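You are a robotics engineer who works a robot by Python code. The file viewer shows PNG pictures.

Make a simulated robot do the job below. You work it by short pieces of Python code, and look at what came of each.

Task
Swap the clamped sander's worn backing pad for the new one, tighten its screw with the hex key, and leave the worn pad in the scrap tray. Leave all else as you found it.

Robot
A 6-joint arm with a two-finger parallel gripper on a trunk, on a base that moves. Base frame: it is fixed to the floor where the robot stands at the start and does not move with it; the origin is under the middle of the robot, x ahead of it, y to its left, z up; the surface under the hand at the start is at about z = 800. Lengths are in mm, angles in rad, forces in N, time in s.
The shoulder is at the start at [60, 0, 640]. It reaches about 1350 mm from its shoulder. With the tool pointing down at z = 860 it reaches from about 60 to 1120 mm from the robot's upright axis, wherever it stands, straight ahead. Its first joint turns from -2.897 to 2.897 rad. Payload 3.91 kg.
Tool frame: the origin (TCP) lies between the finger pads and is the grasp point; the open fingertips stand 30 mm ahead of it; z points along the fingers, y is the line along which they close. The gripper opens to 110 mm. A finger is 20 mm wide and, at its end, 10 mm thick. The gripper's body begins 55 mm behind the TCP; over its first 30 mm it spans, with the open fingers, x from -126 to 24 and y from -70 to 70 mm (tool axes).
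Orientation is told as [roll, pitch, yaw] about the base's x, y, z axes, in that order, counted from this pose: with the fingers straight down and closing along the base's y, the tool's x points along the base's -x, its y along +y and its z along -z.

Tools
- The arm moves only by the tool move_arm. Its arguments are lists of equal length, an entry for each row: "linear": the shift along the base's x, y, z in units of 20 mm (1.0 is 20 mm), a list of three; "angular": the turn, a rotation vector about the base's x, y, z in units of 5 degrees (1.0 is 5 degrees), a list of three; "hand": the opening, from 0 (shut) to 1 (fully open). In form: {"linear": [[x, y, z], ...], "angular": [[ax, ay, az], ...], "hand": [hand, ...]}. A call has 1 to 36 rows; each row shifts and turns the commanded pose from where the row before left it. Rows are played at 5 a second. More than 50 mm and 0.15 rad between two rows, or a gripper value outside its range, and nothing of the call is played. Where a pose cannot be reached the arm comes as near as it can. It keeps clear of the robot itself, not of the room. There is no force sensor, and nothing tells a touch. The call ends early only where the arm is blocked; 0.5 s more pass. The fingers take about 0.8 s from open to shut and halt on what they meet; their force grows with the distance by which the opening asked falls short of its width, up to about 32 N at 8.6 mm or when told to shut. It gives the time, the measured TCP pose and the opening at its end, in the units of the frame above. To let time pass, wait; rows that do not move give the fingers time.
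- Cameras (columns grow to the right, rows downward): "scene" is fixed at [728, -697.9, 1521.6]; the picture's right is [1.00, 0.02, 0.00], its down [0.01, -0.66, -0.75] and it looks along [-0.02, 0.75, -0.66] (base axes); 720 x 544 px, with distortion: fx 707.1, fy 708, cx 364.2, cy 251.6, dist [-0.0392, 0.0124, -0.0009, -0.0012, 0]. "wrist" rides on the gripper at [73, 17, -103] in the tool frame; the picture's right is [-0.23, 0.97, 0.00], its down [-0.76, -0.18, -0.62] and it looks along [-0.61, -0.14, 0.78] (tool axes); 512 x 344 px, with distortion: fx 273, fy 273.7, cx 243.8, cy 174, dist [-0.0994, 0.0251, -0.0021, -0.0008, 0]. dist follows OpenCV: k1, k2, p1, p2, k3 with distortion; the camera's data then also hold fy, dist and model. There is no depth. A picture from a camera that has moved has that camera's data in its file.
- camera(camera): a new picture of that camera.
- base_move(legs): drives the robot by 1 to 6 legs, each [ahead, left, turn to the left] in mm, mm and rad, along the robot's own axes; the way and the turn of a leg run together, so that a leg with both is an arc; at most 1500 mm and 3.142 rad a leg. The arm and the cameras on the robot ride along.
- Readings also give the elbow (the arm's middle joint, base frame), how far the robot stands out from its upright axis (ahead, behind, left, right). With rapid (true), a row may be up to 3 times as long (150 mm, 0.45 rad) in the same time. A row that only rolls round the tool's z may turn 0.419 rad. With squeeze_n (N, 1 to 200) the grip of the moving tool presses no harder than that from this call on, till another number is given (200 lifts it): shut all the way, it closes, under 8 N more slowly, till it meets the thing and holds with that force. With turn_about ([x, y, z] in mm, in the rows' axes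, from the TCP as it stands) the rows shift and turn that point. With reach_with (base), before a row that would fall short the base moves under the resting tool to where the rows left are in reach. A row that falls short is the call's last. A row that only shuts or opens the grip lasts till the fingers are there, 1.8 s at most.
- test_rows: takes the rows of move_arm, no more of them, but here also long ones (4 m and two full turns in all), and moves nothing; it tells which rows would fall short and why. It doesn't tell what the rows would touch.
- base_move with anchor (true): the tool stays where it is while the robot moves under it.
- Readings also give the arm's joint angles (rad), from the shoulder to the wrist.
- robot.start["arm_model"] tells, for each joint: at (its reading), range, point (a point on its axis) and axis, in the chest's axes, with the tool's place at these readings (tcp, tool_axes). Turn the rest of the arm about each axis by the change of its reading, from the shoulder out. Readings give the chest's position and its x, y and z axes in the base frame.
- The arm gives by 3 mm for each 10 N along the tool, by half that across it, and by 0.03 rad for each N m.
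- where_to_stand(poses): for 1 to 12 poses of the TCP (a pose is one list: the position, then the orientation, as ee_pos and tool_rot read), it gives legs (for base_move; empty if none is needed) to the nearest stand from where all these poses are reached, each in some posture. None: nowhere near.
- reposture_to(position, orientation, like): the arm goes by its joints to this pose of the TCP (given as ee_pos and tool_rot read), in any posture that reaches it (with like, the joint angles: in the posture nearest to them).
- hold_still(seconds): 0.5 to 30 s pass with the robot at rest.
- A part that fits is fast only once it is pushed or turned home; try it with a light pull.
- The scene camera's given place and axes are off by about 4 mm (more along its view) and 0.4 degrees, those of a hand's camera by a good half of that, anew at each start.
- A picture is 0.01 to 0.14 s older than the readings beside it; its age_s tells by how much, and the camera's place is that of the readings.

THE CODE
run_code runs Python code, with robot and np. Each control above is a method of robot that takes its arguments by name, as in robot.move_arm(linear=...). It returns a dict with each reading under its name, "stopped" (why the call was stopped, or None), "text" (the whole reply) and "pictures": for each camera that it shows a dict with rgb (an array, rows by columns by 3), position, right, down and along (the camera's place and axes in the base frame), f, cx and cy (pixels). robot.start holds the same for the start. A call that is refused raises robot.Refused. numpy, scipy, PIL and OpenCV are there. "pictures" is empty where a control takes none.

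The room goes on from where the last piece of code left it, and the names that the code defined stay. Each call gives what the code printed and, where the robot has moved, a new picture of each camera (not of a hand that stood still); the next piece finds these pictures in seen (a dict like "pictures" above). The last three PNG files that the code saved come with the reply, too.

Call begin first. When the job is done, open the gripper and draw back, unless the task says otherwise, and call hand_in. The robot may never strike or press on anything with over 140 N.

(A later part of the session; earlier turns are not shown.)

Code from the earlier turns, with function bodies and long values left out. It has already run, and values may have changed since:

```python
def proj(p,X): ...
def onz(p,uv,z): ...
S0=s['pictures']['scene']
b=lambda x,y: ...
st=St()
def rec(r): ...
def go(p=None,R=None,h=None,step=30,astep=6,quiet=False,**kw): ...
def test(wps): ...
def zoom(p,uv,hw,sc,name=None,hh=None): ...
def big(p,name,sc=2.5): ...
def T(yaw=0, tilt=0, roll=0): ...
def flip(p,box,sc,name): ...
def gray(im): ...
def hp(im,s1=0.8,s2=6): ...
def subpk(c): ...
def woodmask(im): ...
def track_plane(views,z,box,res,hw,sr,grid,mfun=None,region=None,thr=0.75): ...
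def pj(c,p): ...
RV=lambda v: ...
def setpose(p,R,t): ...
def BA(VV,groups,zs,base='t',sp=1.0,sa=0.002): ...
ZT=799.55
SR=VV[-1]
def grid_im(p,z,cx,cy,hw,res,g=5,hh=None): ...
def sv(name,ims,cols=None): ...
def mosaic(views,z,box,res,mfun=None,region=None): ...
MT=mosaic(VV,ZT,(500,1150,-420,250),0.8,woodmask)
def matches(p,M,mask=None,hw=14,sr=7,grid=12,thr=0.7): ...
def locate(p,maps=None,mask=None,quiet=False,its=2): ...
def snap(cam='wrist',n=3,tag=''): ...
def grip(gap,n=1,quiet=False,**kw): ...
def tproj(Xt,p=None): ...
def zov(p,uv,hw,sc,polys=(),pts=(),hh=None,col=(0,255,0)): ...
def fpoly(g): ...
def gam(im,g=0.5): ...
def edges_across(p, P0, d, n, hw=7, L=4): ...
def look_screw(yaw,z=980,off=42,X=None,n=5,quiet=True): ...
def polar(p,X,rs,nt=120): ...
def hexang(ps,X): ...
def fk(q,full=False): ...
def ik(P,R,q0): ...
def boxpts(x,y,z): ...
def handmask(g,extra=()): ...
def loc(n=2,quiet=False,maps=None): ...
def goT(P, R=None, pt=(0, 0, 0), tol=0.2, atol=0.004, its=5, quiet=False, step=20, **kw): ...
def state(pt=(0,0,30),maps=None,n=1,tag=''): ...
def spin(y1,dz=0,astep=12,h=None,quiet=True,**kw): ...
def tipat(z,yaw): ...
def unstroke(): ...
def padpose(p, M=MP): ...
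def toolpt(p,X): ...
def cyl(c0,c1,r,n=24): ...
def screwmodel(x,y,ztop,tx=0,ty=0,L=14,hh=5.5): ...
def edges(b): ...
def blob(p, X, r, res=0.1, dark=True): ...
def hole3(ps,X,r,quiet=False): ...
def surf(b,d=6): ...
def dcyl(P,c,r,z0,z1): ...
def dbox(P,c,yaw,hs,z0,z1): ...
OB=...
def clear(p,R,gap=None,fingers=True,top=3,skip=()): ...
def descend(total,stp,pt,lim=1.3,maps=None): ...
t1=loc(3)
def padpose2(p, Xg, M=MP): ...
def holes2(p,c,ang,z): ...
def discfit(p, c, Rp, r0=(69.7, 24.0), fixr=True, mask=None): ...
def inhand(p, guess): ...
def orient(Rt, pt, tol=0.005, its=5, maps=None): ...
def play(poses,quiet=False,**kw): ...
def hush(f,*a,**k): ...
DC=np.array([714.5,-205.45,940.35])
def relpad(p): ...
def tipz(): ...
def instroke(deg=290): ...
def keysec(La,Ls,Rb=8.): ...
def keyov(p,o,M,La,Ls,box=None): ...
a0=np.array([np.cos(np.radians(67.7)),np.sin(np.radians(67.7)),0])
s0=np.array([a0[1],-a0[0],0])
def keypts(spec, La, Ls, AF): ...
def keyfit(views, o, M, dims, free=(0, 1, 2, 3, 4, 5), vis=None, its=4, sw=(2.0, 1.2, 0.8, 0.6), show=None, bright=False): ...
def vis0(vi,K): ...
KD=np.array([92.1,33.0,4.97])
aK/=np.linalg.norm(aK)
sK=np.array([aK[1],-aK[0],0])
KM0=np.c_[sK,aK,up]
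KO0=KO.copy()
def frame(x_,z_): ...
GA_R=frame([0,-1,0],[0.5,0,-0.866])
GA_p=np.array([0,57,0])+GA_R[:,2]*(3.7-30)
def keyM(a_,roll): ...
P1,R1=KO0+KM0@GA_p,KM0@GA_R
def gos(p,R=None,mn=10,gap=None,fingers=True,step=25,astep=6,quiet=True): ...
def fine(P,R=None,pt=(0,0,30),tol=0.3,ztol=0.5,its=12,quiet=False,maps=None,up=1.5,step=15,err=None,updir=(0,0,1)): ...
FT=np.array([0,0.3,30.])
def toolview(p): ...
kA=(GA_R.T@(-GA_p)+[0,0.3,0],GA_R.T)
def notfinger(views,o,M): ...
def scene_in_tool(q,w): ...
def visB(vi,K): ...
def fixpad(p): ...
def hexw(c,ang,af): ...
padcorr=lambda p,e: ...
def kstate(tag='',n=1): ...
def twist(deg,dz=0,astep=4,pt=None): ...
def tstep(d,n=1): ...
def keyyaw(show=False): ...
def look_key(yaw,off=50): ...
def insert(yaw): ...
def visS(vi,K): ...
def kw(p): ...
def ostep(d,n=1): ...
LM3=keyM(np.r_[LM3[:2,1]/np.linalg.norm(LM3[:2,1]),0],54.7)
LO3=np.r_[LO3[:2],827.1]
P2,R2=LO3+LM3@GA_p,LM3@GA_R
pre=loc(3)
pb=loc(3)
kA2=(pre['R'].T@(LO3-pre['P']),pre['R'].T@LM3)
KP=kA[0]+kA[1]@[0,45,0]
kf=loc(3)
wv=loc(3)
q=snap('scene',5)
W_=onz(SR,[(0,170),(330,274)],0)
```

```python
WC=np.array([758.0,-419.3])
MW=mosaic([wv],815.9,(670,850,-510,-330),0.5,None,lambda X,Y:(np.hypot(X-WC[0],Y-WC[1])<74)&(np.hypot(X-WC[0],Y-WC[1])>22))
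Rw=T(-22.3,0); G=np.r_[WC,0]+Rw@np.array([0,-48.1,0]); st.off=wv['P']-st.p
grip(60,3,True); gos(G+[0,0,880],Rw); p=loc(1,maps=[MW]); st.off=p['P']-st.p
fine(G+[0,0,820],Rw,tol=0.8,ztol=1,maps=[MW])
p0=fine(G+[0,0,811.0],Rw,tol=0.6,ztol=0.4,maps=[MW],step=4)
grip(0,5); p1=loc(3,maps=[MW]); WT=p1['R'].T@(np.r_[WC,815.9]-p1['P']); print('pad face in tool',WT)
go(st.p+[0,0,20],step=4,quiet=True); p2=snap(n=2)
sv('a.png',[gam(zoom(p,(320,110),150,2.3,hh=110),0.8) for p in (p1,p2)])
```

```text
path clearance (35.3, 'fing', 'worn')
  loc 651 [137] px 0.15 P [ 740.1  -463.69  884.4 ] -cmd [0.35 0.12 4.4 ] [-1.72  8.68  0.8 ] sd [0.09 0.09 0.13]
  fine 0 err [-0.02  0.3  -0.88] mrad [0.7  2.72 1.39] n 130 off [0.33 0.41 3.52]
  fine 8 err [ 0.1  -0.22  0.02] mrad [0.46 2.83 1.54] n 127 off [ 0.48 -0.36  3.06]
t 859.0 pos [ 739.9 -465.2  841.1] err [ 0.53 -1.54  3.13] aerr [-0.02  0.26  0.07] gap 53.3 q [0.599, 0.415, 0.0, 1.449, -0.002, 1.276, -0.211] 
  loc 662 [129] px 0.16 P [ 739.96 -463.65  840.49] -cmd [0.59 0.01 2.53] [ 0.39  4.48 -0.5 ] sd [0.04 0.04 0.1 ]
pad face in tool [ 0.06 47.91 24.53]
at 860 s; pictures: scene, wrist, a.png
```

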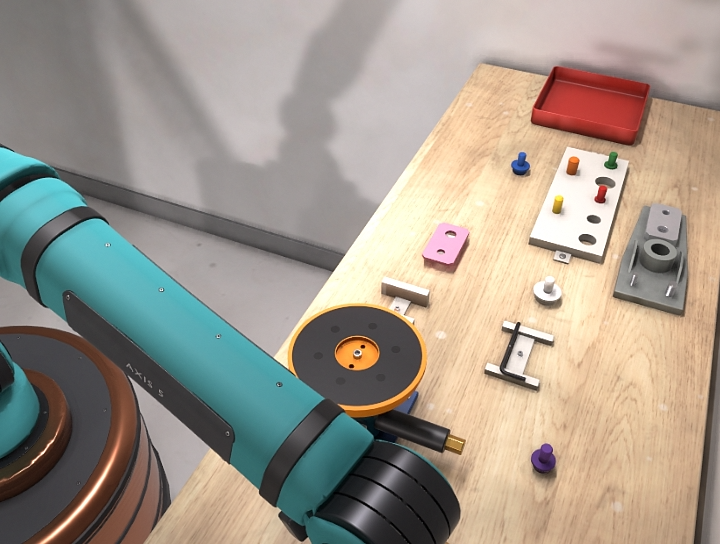

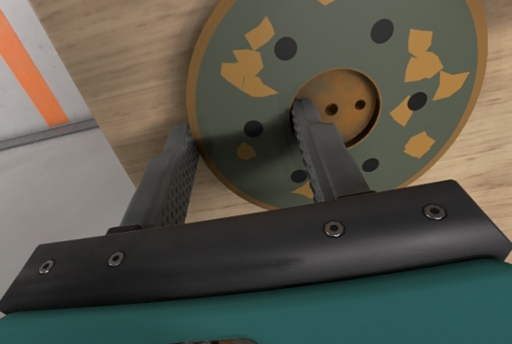

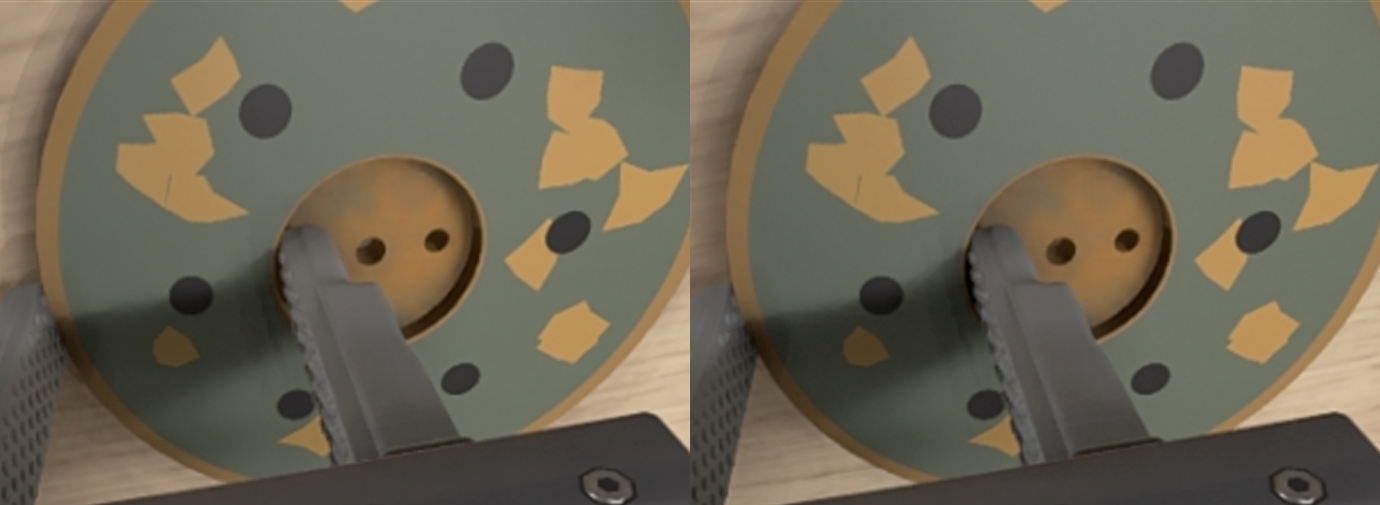

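```python
go([st.p[0],st.p[1],1040],step=15,quiet=True); go([740,-100,1040],step=18)
before=st.mp.copy(); r=robot.base_move(legs=[[226,393,0]]); rec(r); print(r['text'])
```

```text
t 868.6 pos [ 742.1 -100.7 1043.8] err [ 2.1 -0.7  3.8] aerr [-0.07  0.28  0.13] gap 53.3 q [0.145, 0.155, 0.0, 1.44, -0.002, 1.548, 0.243] 
time_s: 871.6
ee_pos: [964.3, 295.7, 1043.7]
tool_rot: [-0.001, 0.004, -0.381]
finger_gap: 53.3
joint angles: [0.145, 0.154, 0.0, 1.44, -0.002, 1.548, 0.243]
elbow: [418.5, 372.1, 1215.2]
robot x, y, heading: [225.2, 391.5, 0.004]
stands out: [875.0, 305.0, 305.0, 305.0]
chest position: [283.6, 392.0, 639.0]
chest axes: [[1.0, 0.0051, -0.0039], [-0.0051, 1.0, 0.0004], [0.0039, -0.0004, 1.0]]
at 872 s; pictures: scene, wrist
```

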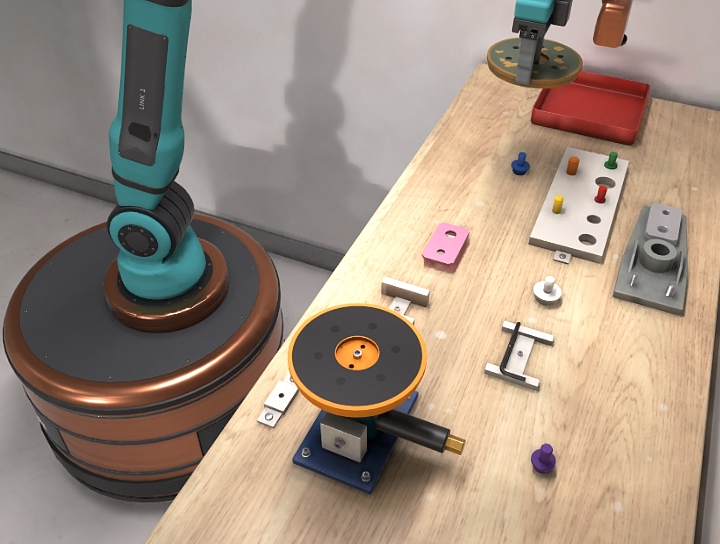

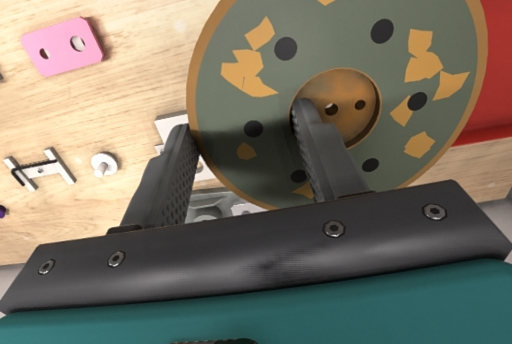

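```python
st.p=st.mp.copy(); st.R=st.mR.copy(); st.off=np.zeros(3); st.h=0.
lw=loc(3,maps=[MT])
TC=np.array([1165.5,561]); tgt=np.r_[TC+a0[:2]*6,0]; Rw=T(-22.3,0); WB=WT+[0,0,16.3]
print(test([(tgt+[0,0,900]-Rw@WB,Rw),(tgt+[0,0,802]-Rw@WB,Rw)]))
go(tgt+[0,0,960]-Rw@WB,Rw,step=18,quiet=True); go(tgt+[0,0,870]-Rw@WB,Rw,step=12); w=snap(n=3); q=snap('scene',4)
rim=np.array([[1035,507,830],[1114,688,830],[1294,613,830],[1219,435,830],[1035,507,830]],float); rimd=np.vstack([np.linspace(rim[i],rim[i+1],20) for i in range(4)])
c_=w['P']+w['R']@WT
sv('a.png',[zov(w,(256,172),256,2.4,[proj(w,rimd)],hh=172)]); sv('b.png',zov(q,(590,85),80,7,[proj(q,rimd),proj(q,cyl(c_,c_,75,60)[0])],hh=70))
```

```text
loc 664 [485] px 0.07 P [ 964.23  296.25 1044.36] -cmd [-0.07  0.55  0.66] [-1.36  0.94 -1.75] sd [0.2  0.09 0.27]
every row is in reach
t 877.5 pos [1148.8  520.9  912. ] err [-0.85 -1.3   1.17] aerr [0.03 0.23 0.01] gap 53.3 q [-0.143, 0.496, 0.0, 1.192, 0.0, 1.452, 0.538]
at 877 s; pictures: scene, wrist, a.png, b.png
```

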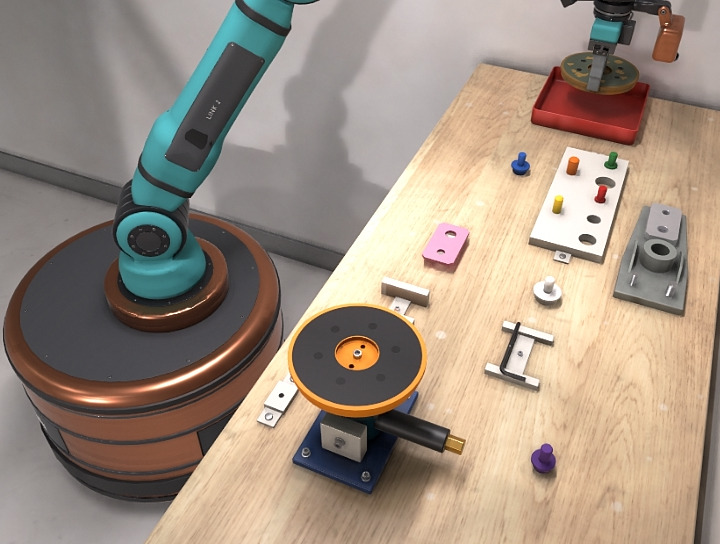

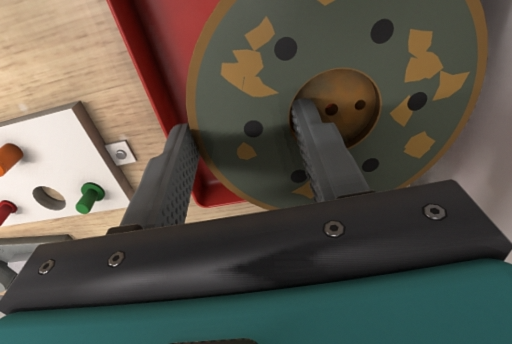

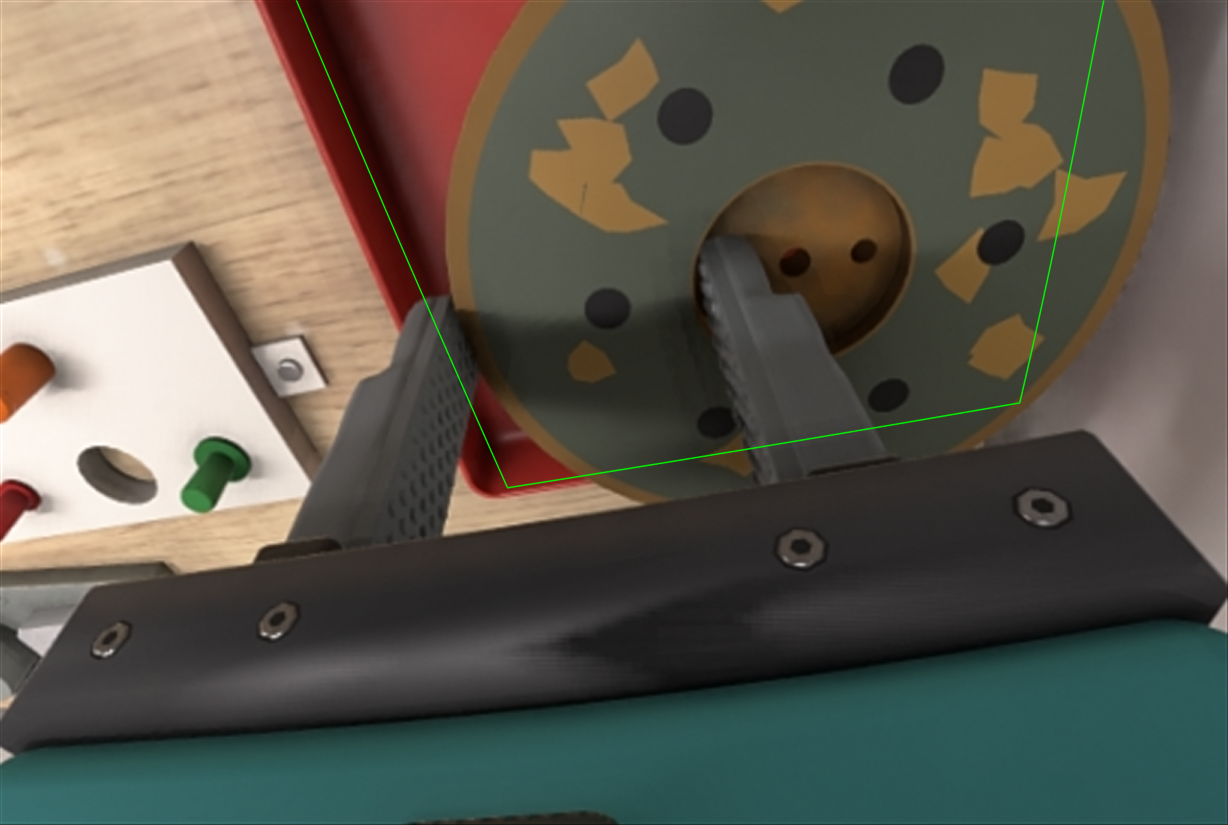

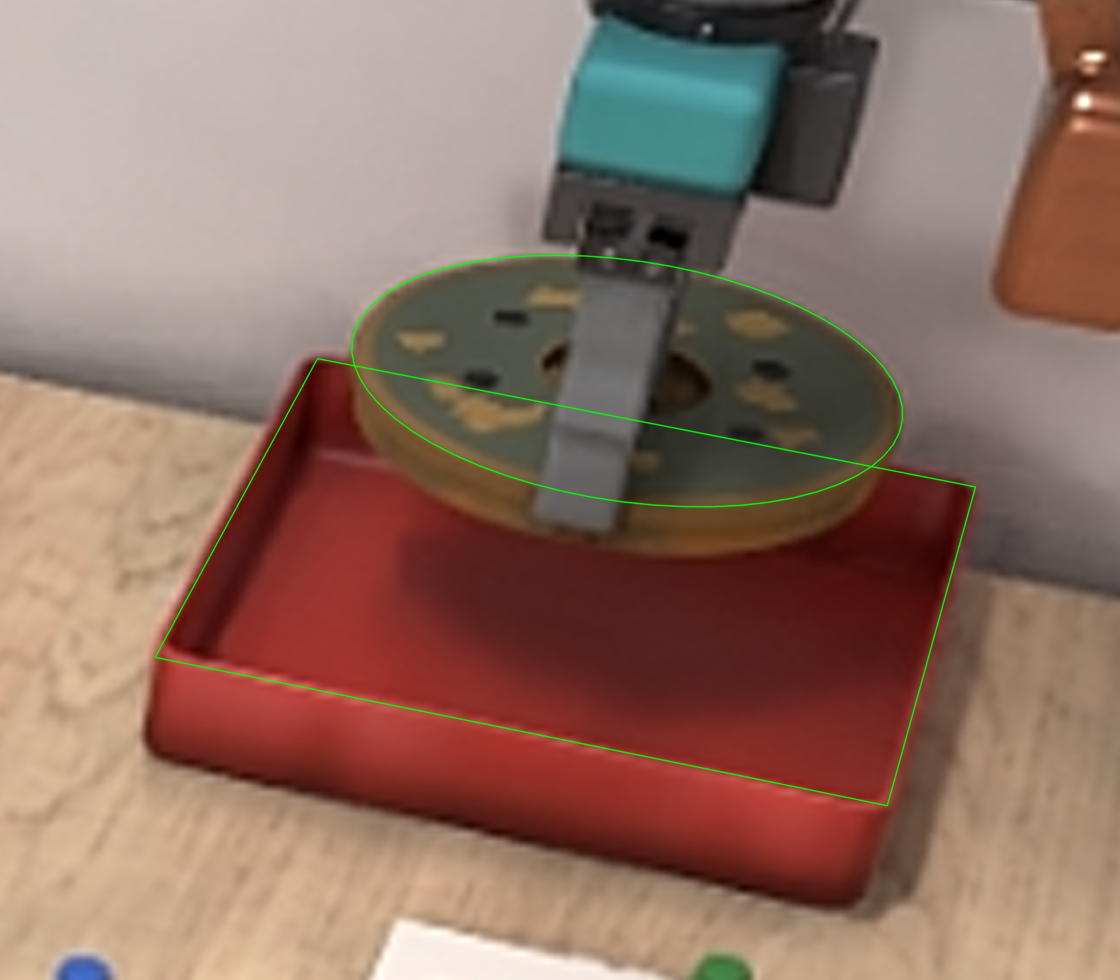

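```python
rim=np.array([[1033,498,835],[1112,678,835],[1290,603,835],[1216,426,835],[1033,498,835]],float); rimd=np.vstack([np.linspace(rim[i],rim[i+1],20) for i in range(4)])
sv('a.png',[zov(w,(256,172),256,2,[proj(w,rimd)],hh=172)])
TC=rim[:4,:2].mean(0); tgt=np.r_[TC+a0[:2]*5,0]; off=st.mp-st.p
go(tgt+[0,0,845]-Rw@WB-off,Rw,step=10); go(tgt+[0,0,812]-Rw@WB-off,Rw,step=6); w=snap(n=3); q=snap('scene',4)
sv('b.png',[zov(w,(256,172),256,2,[proj(w,rimd)],hh=172)]); sv('c.png',zoom(q,(590,95),80,6,hh=60))
```

```text
t 878.6 pos [1147.8  513.5  886. ] err [0.42 0.68 1.34] aerr [0.01 0.18 0.01] gap 53.3 q [-0.133, 0.492, 0.0, 1.244, 0.0, 1.403, 0.529] 
t 880.1 pos [1146.3  514.3  851.9] err [-1.08  1.48  0.24] aerr [0.01 0.18 0.01] gap 53.3 q [-0.134, 0.499, 0.0, 1.293, 0.0, 1.346, 0.531]
at 880 s; pictures: scene, wrist, a.png, b.png, c.png
```

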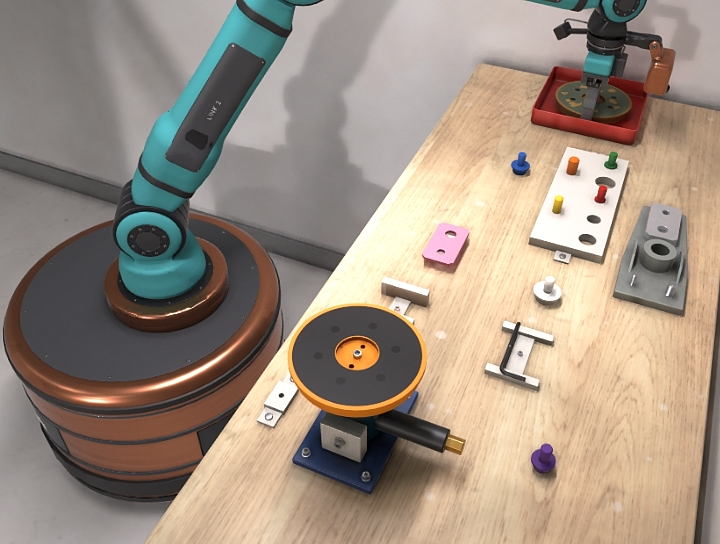

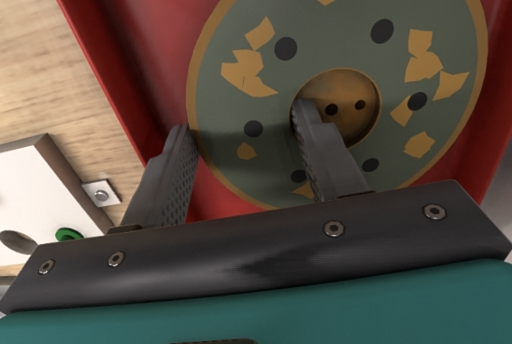

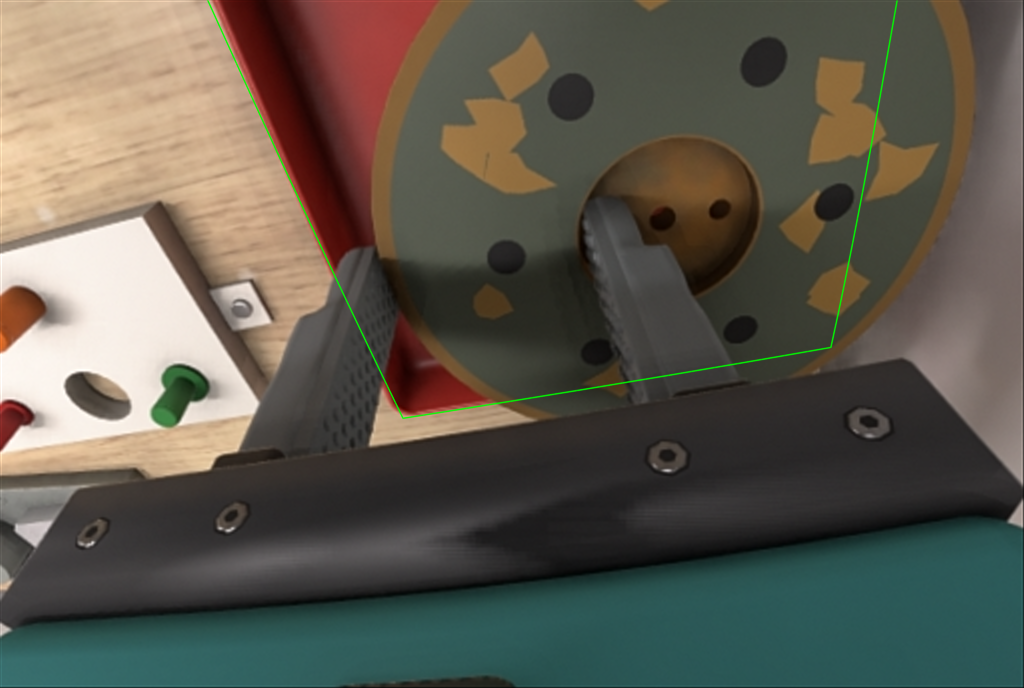

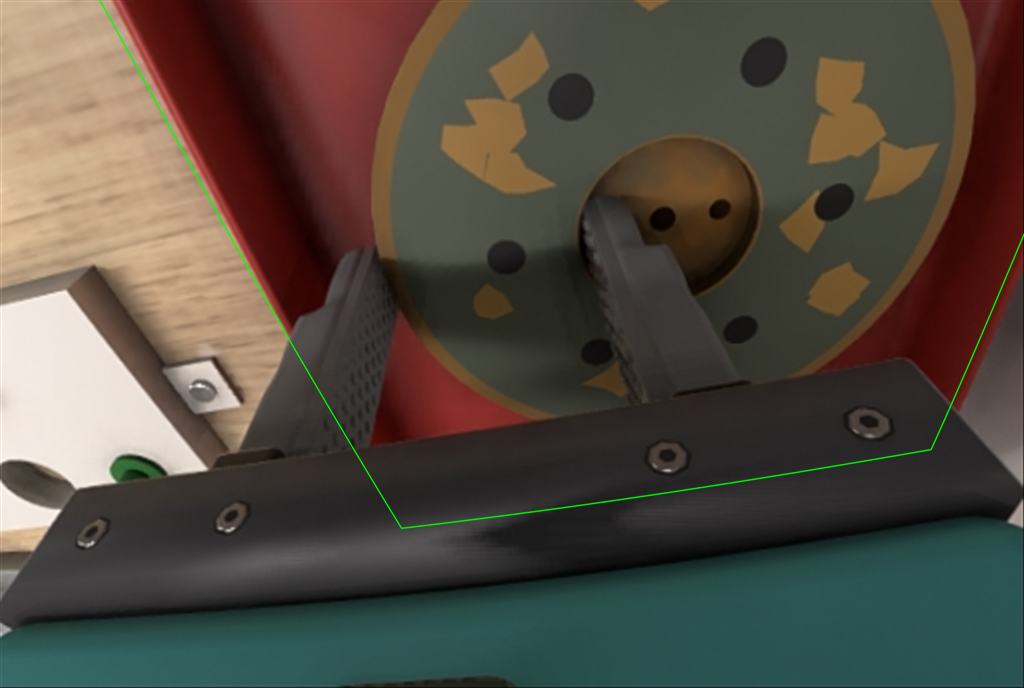

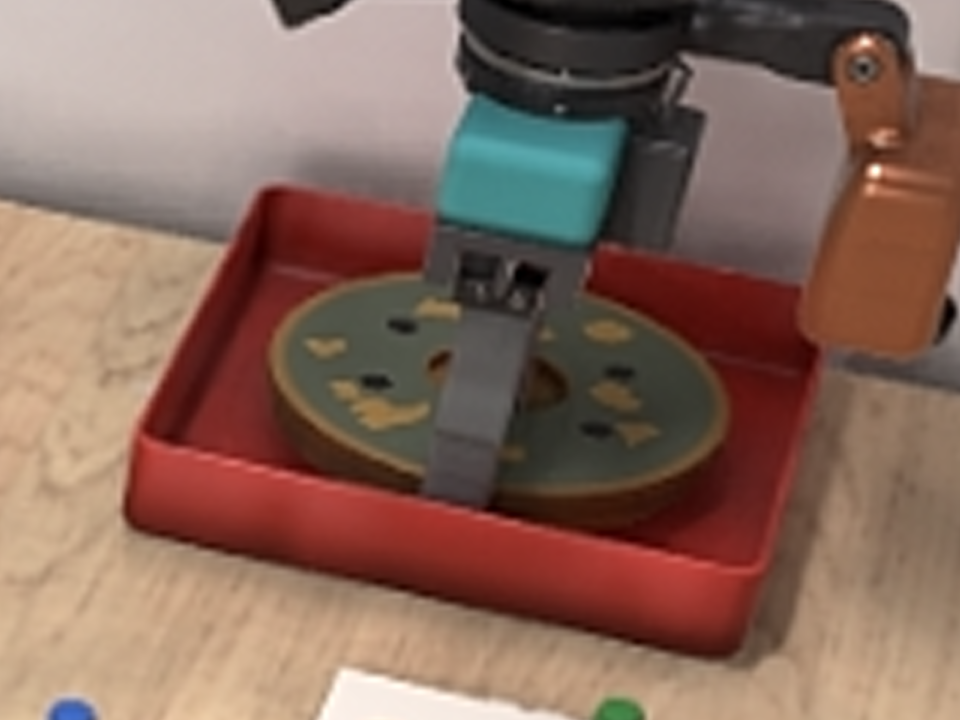

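```python
z0=0.7
for k in range(9):
    go(st.p-[0,0,1.6],quiet=True); d=st.mp[2]-st.p[2]-z0; print('bottom %.1f dev %.1f'%(st.mp[2]-WB[2],d),st.last['tool_rot'])
    if d>2.0: break
if d>2.0:
    go(st.p+[0,0,1.2],quiet=True); grip(60,4); go(st.p+[0,0,35],step=6,quiet=True); go(st.p+[-20,-30,110],quiet=True); grip(110,3)
    w=snap(n=3); q=snap('scene',4); big(w,'a.png',2); sv('c.png',zoom(q,(590,95),80,6,hh=60))
```

```text
bottom 809.8 dev -0.2 [-0.001, 0.003, -0.389]
bottom 809.0 dev 0.6 [-0.001, 0.003, -0.389]
bottom 805.1 dev -1.7 [-0.001, 0.004, -0.389]
bottom 804.7 dev -0.5 [-0.001, 0.004, -0.389]
bottom 802.7 dev -0.9 [0.001, 0.003, -0.389]
bottom 802.7 dev 0.7 [0.001, 0.003, -0.39]
bottom 802.7 dev 2.3 [0.001, 0.003, -0.39]
t 885.1 pos [1145.8  512.4  843.7] err [-1.58 -0.42  2.04] aerr [ 0.26  0.02 -0.1 ] gap 60.3 q [-0.133, 0.499, 0.0, 1.311, 0.003, 1.326, 0.527] 
t 889.2 pos [1127.1  484.7  987.8] err [-0.28  1.88  1.14] aerr [-0.05  0.33  0.01] gap 109.8 q [-0.103, 0.445, 0.0, 1.131, 0.0, 1.564, 0.497]
at 889 s; pictures: scene, wrist, a.png, c.png
```

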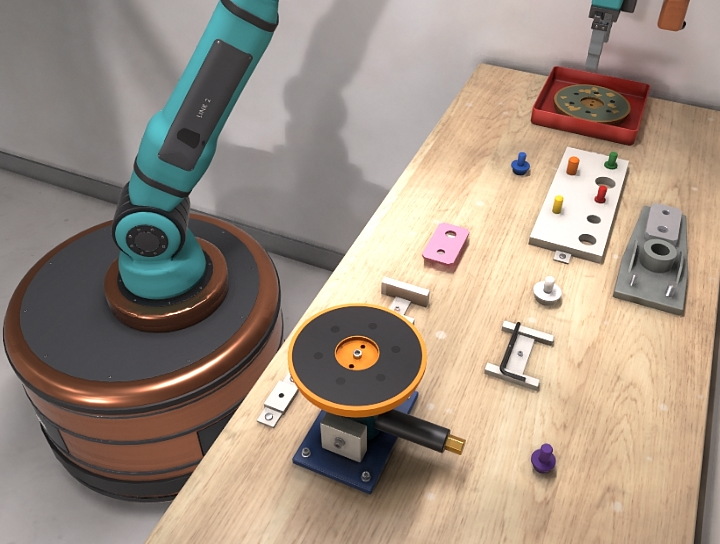

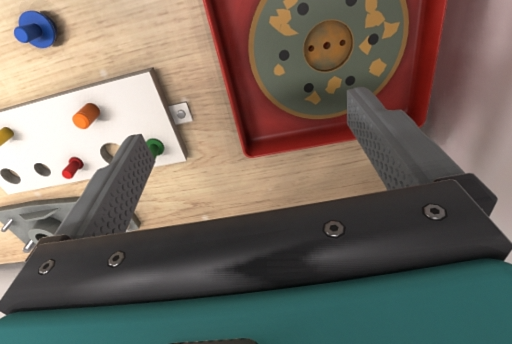

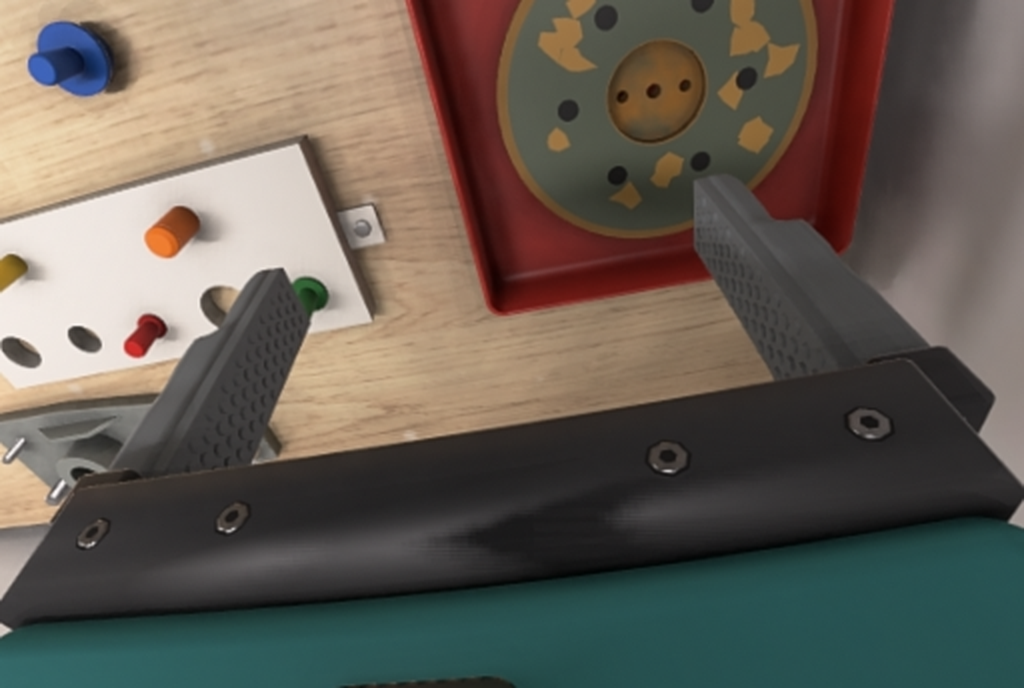

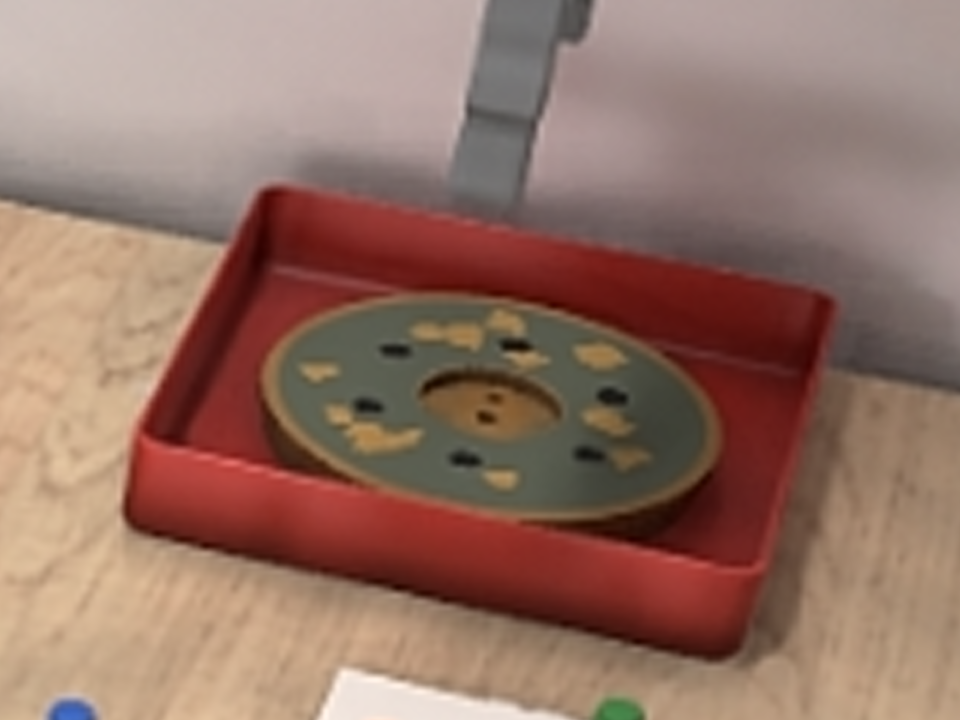

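```python
go([900,300,1100],T(0,0),quiet=True)
r=robot.base_move(legs=[[-226,-391,-0.004]]); rec(r); print(r['stopped'],r['robot x, y, heading'],r['ee_pos'])
st.p=st.mp.copy(); st.R=st.mR.copy(); st.off=np.zeros(3); st.h=1.; OB.pop('worn')
p=loc(2); st.off=p['P']-st.p
gos([760,-215,1020],T(0,0)); f1=look_key(0); f2=look_key(-60)
for p in (f1,f2): discfit(locate(dict(p),mask=handmask(110),quiet=True),DC,np.eye(3),(70.05,24.12))
gos([730,-240,1060],T(-30,0)); gos([590,-66,1145],T(0,0)); robot.hold_still(seconds=2); q=snap('scene',4)
sv('a.png',[grid_im(p,940,714.55,-205.25,7,0.028,2) for p in (f2,f1)],2)
sv('b.png',[S0['rgb'],q['rgb'],np.clip(np.abs(S0['rgb'].astype(int)-q['rgb'])*3,0,255).astype(np.uint8)],2)
```

```text
None [0.1, 4.6, 0.005] [678.3, -88.5, 1099.3]
  loc 671 [629] px 0.11 P [ 678.48  -87.96 1099.37] -cmd [0.18 0.54 0.07] [0.91 0.99 0.47] sd [0.12 0.12 0.07]
  path clearance (49.1, 'fing', 'spad')
   disc [ 714.46 -205.69  940.13] normal mrad [2.2  2.56] r [70.05 24.12] n 48 52 res 0.01
   disc [ 714.64 -206.04  940.07] normal mrad [4.51 0.81] r [70.05 24.1 ] n 47 52 res 0.01
  path clearance (35.7, 'fing', 'spad')
  path clearance (93.3, 'fing', 'spad')
at 906 s; pictures: scene, wrist, a.png, b.png
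```

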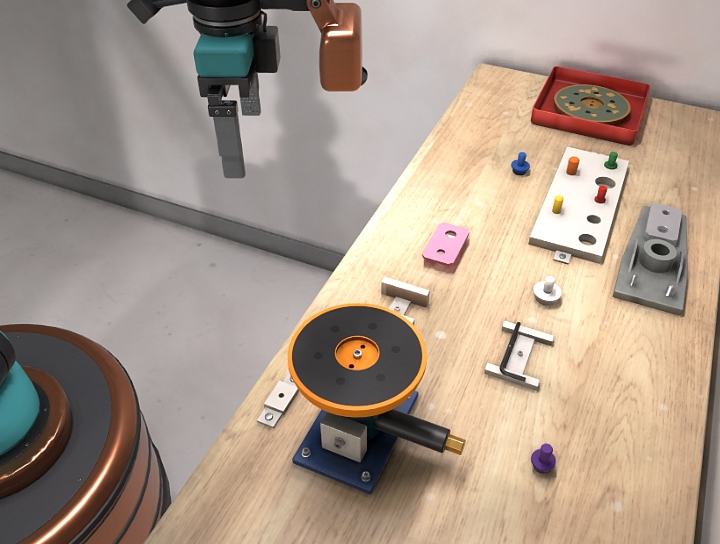

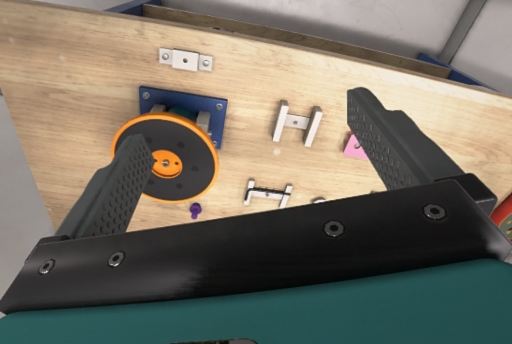

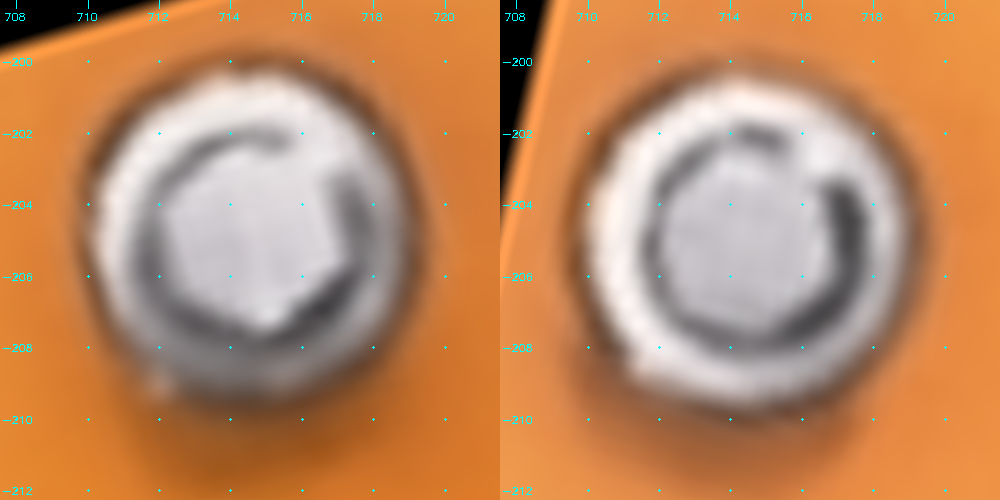

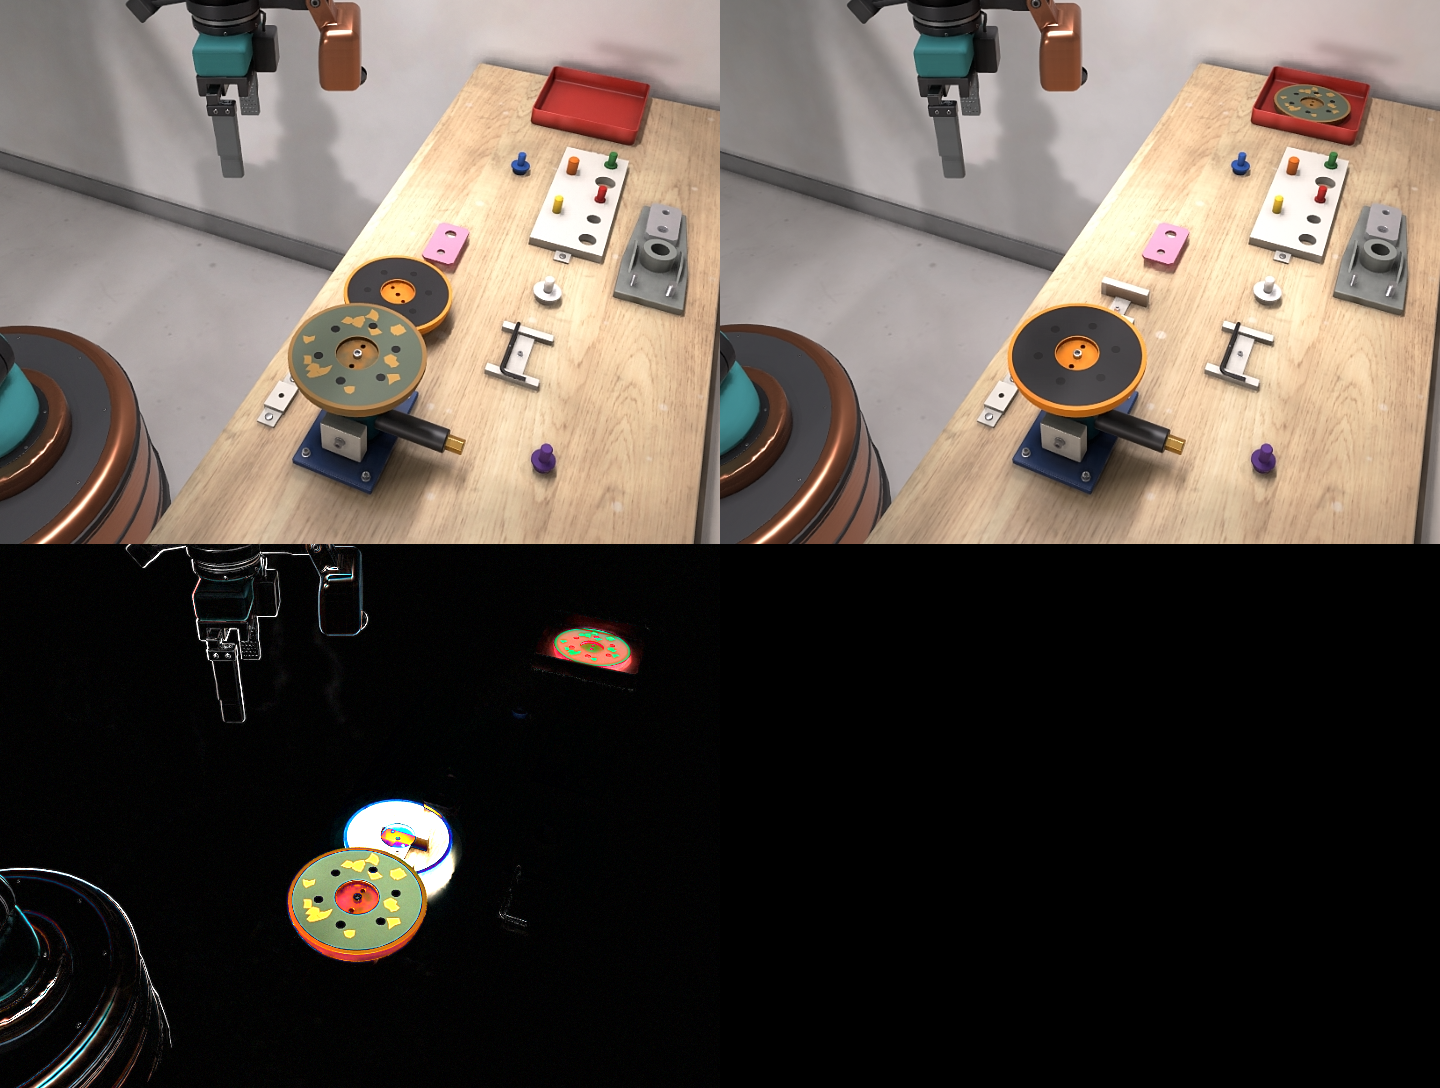

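Request:
hand_in()

```text
Handed in.
```

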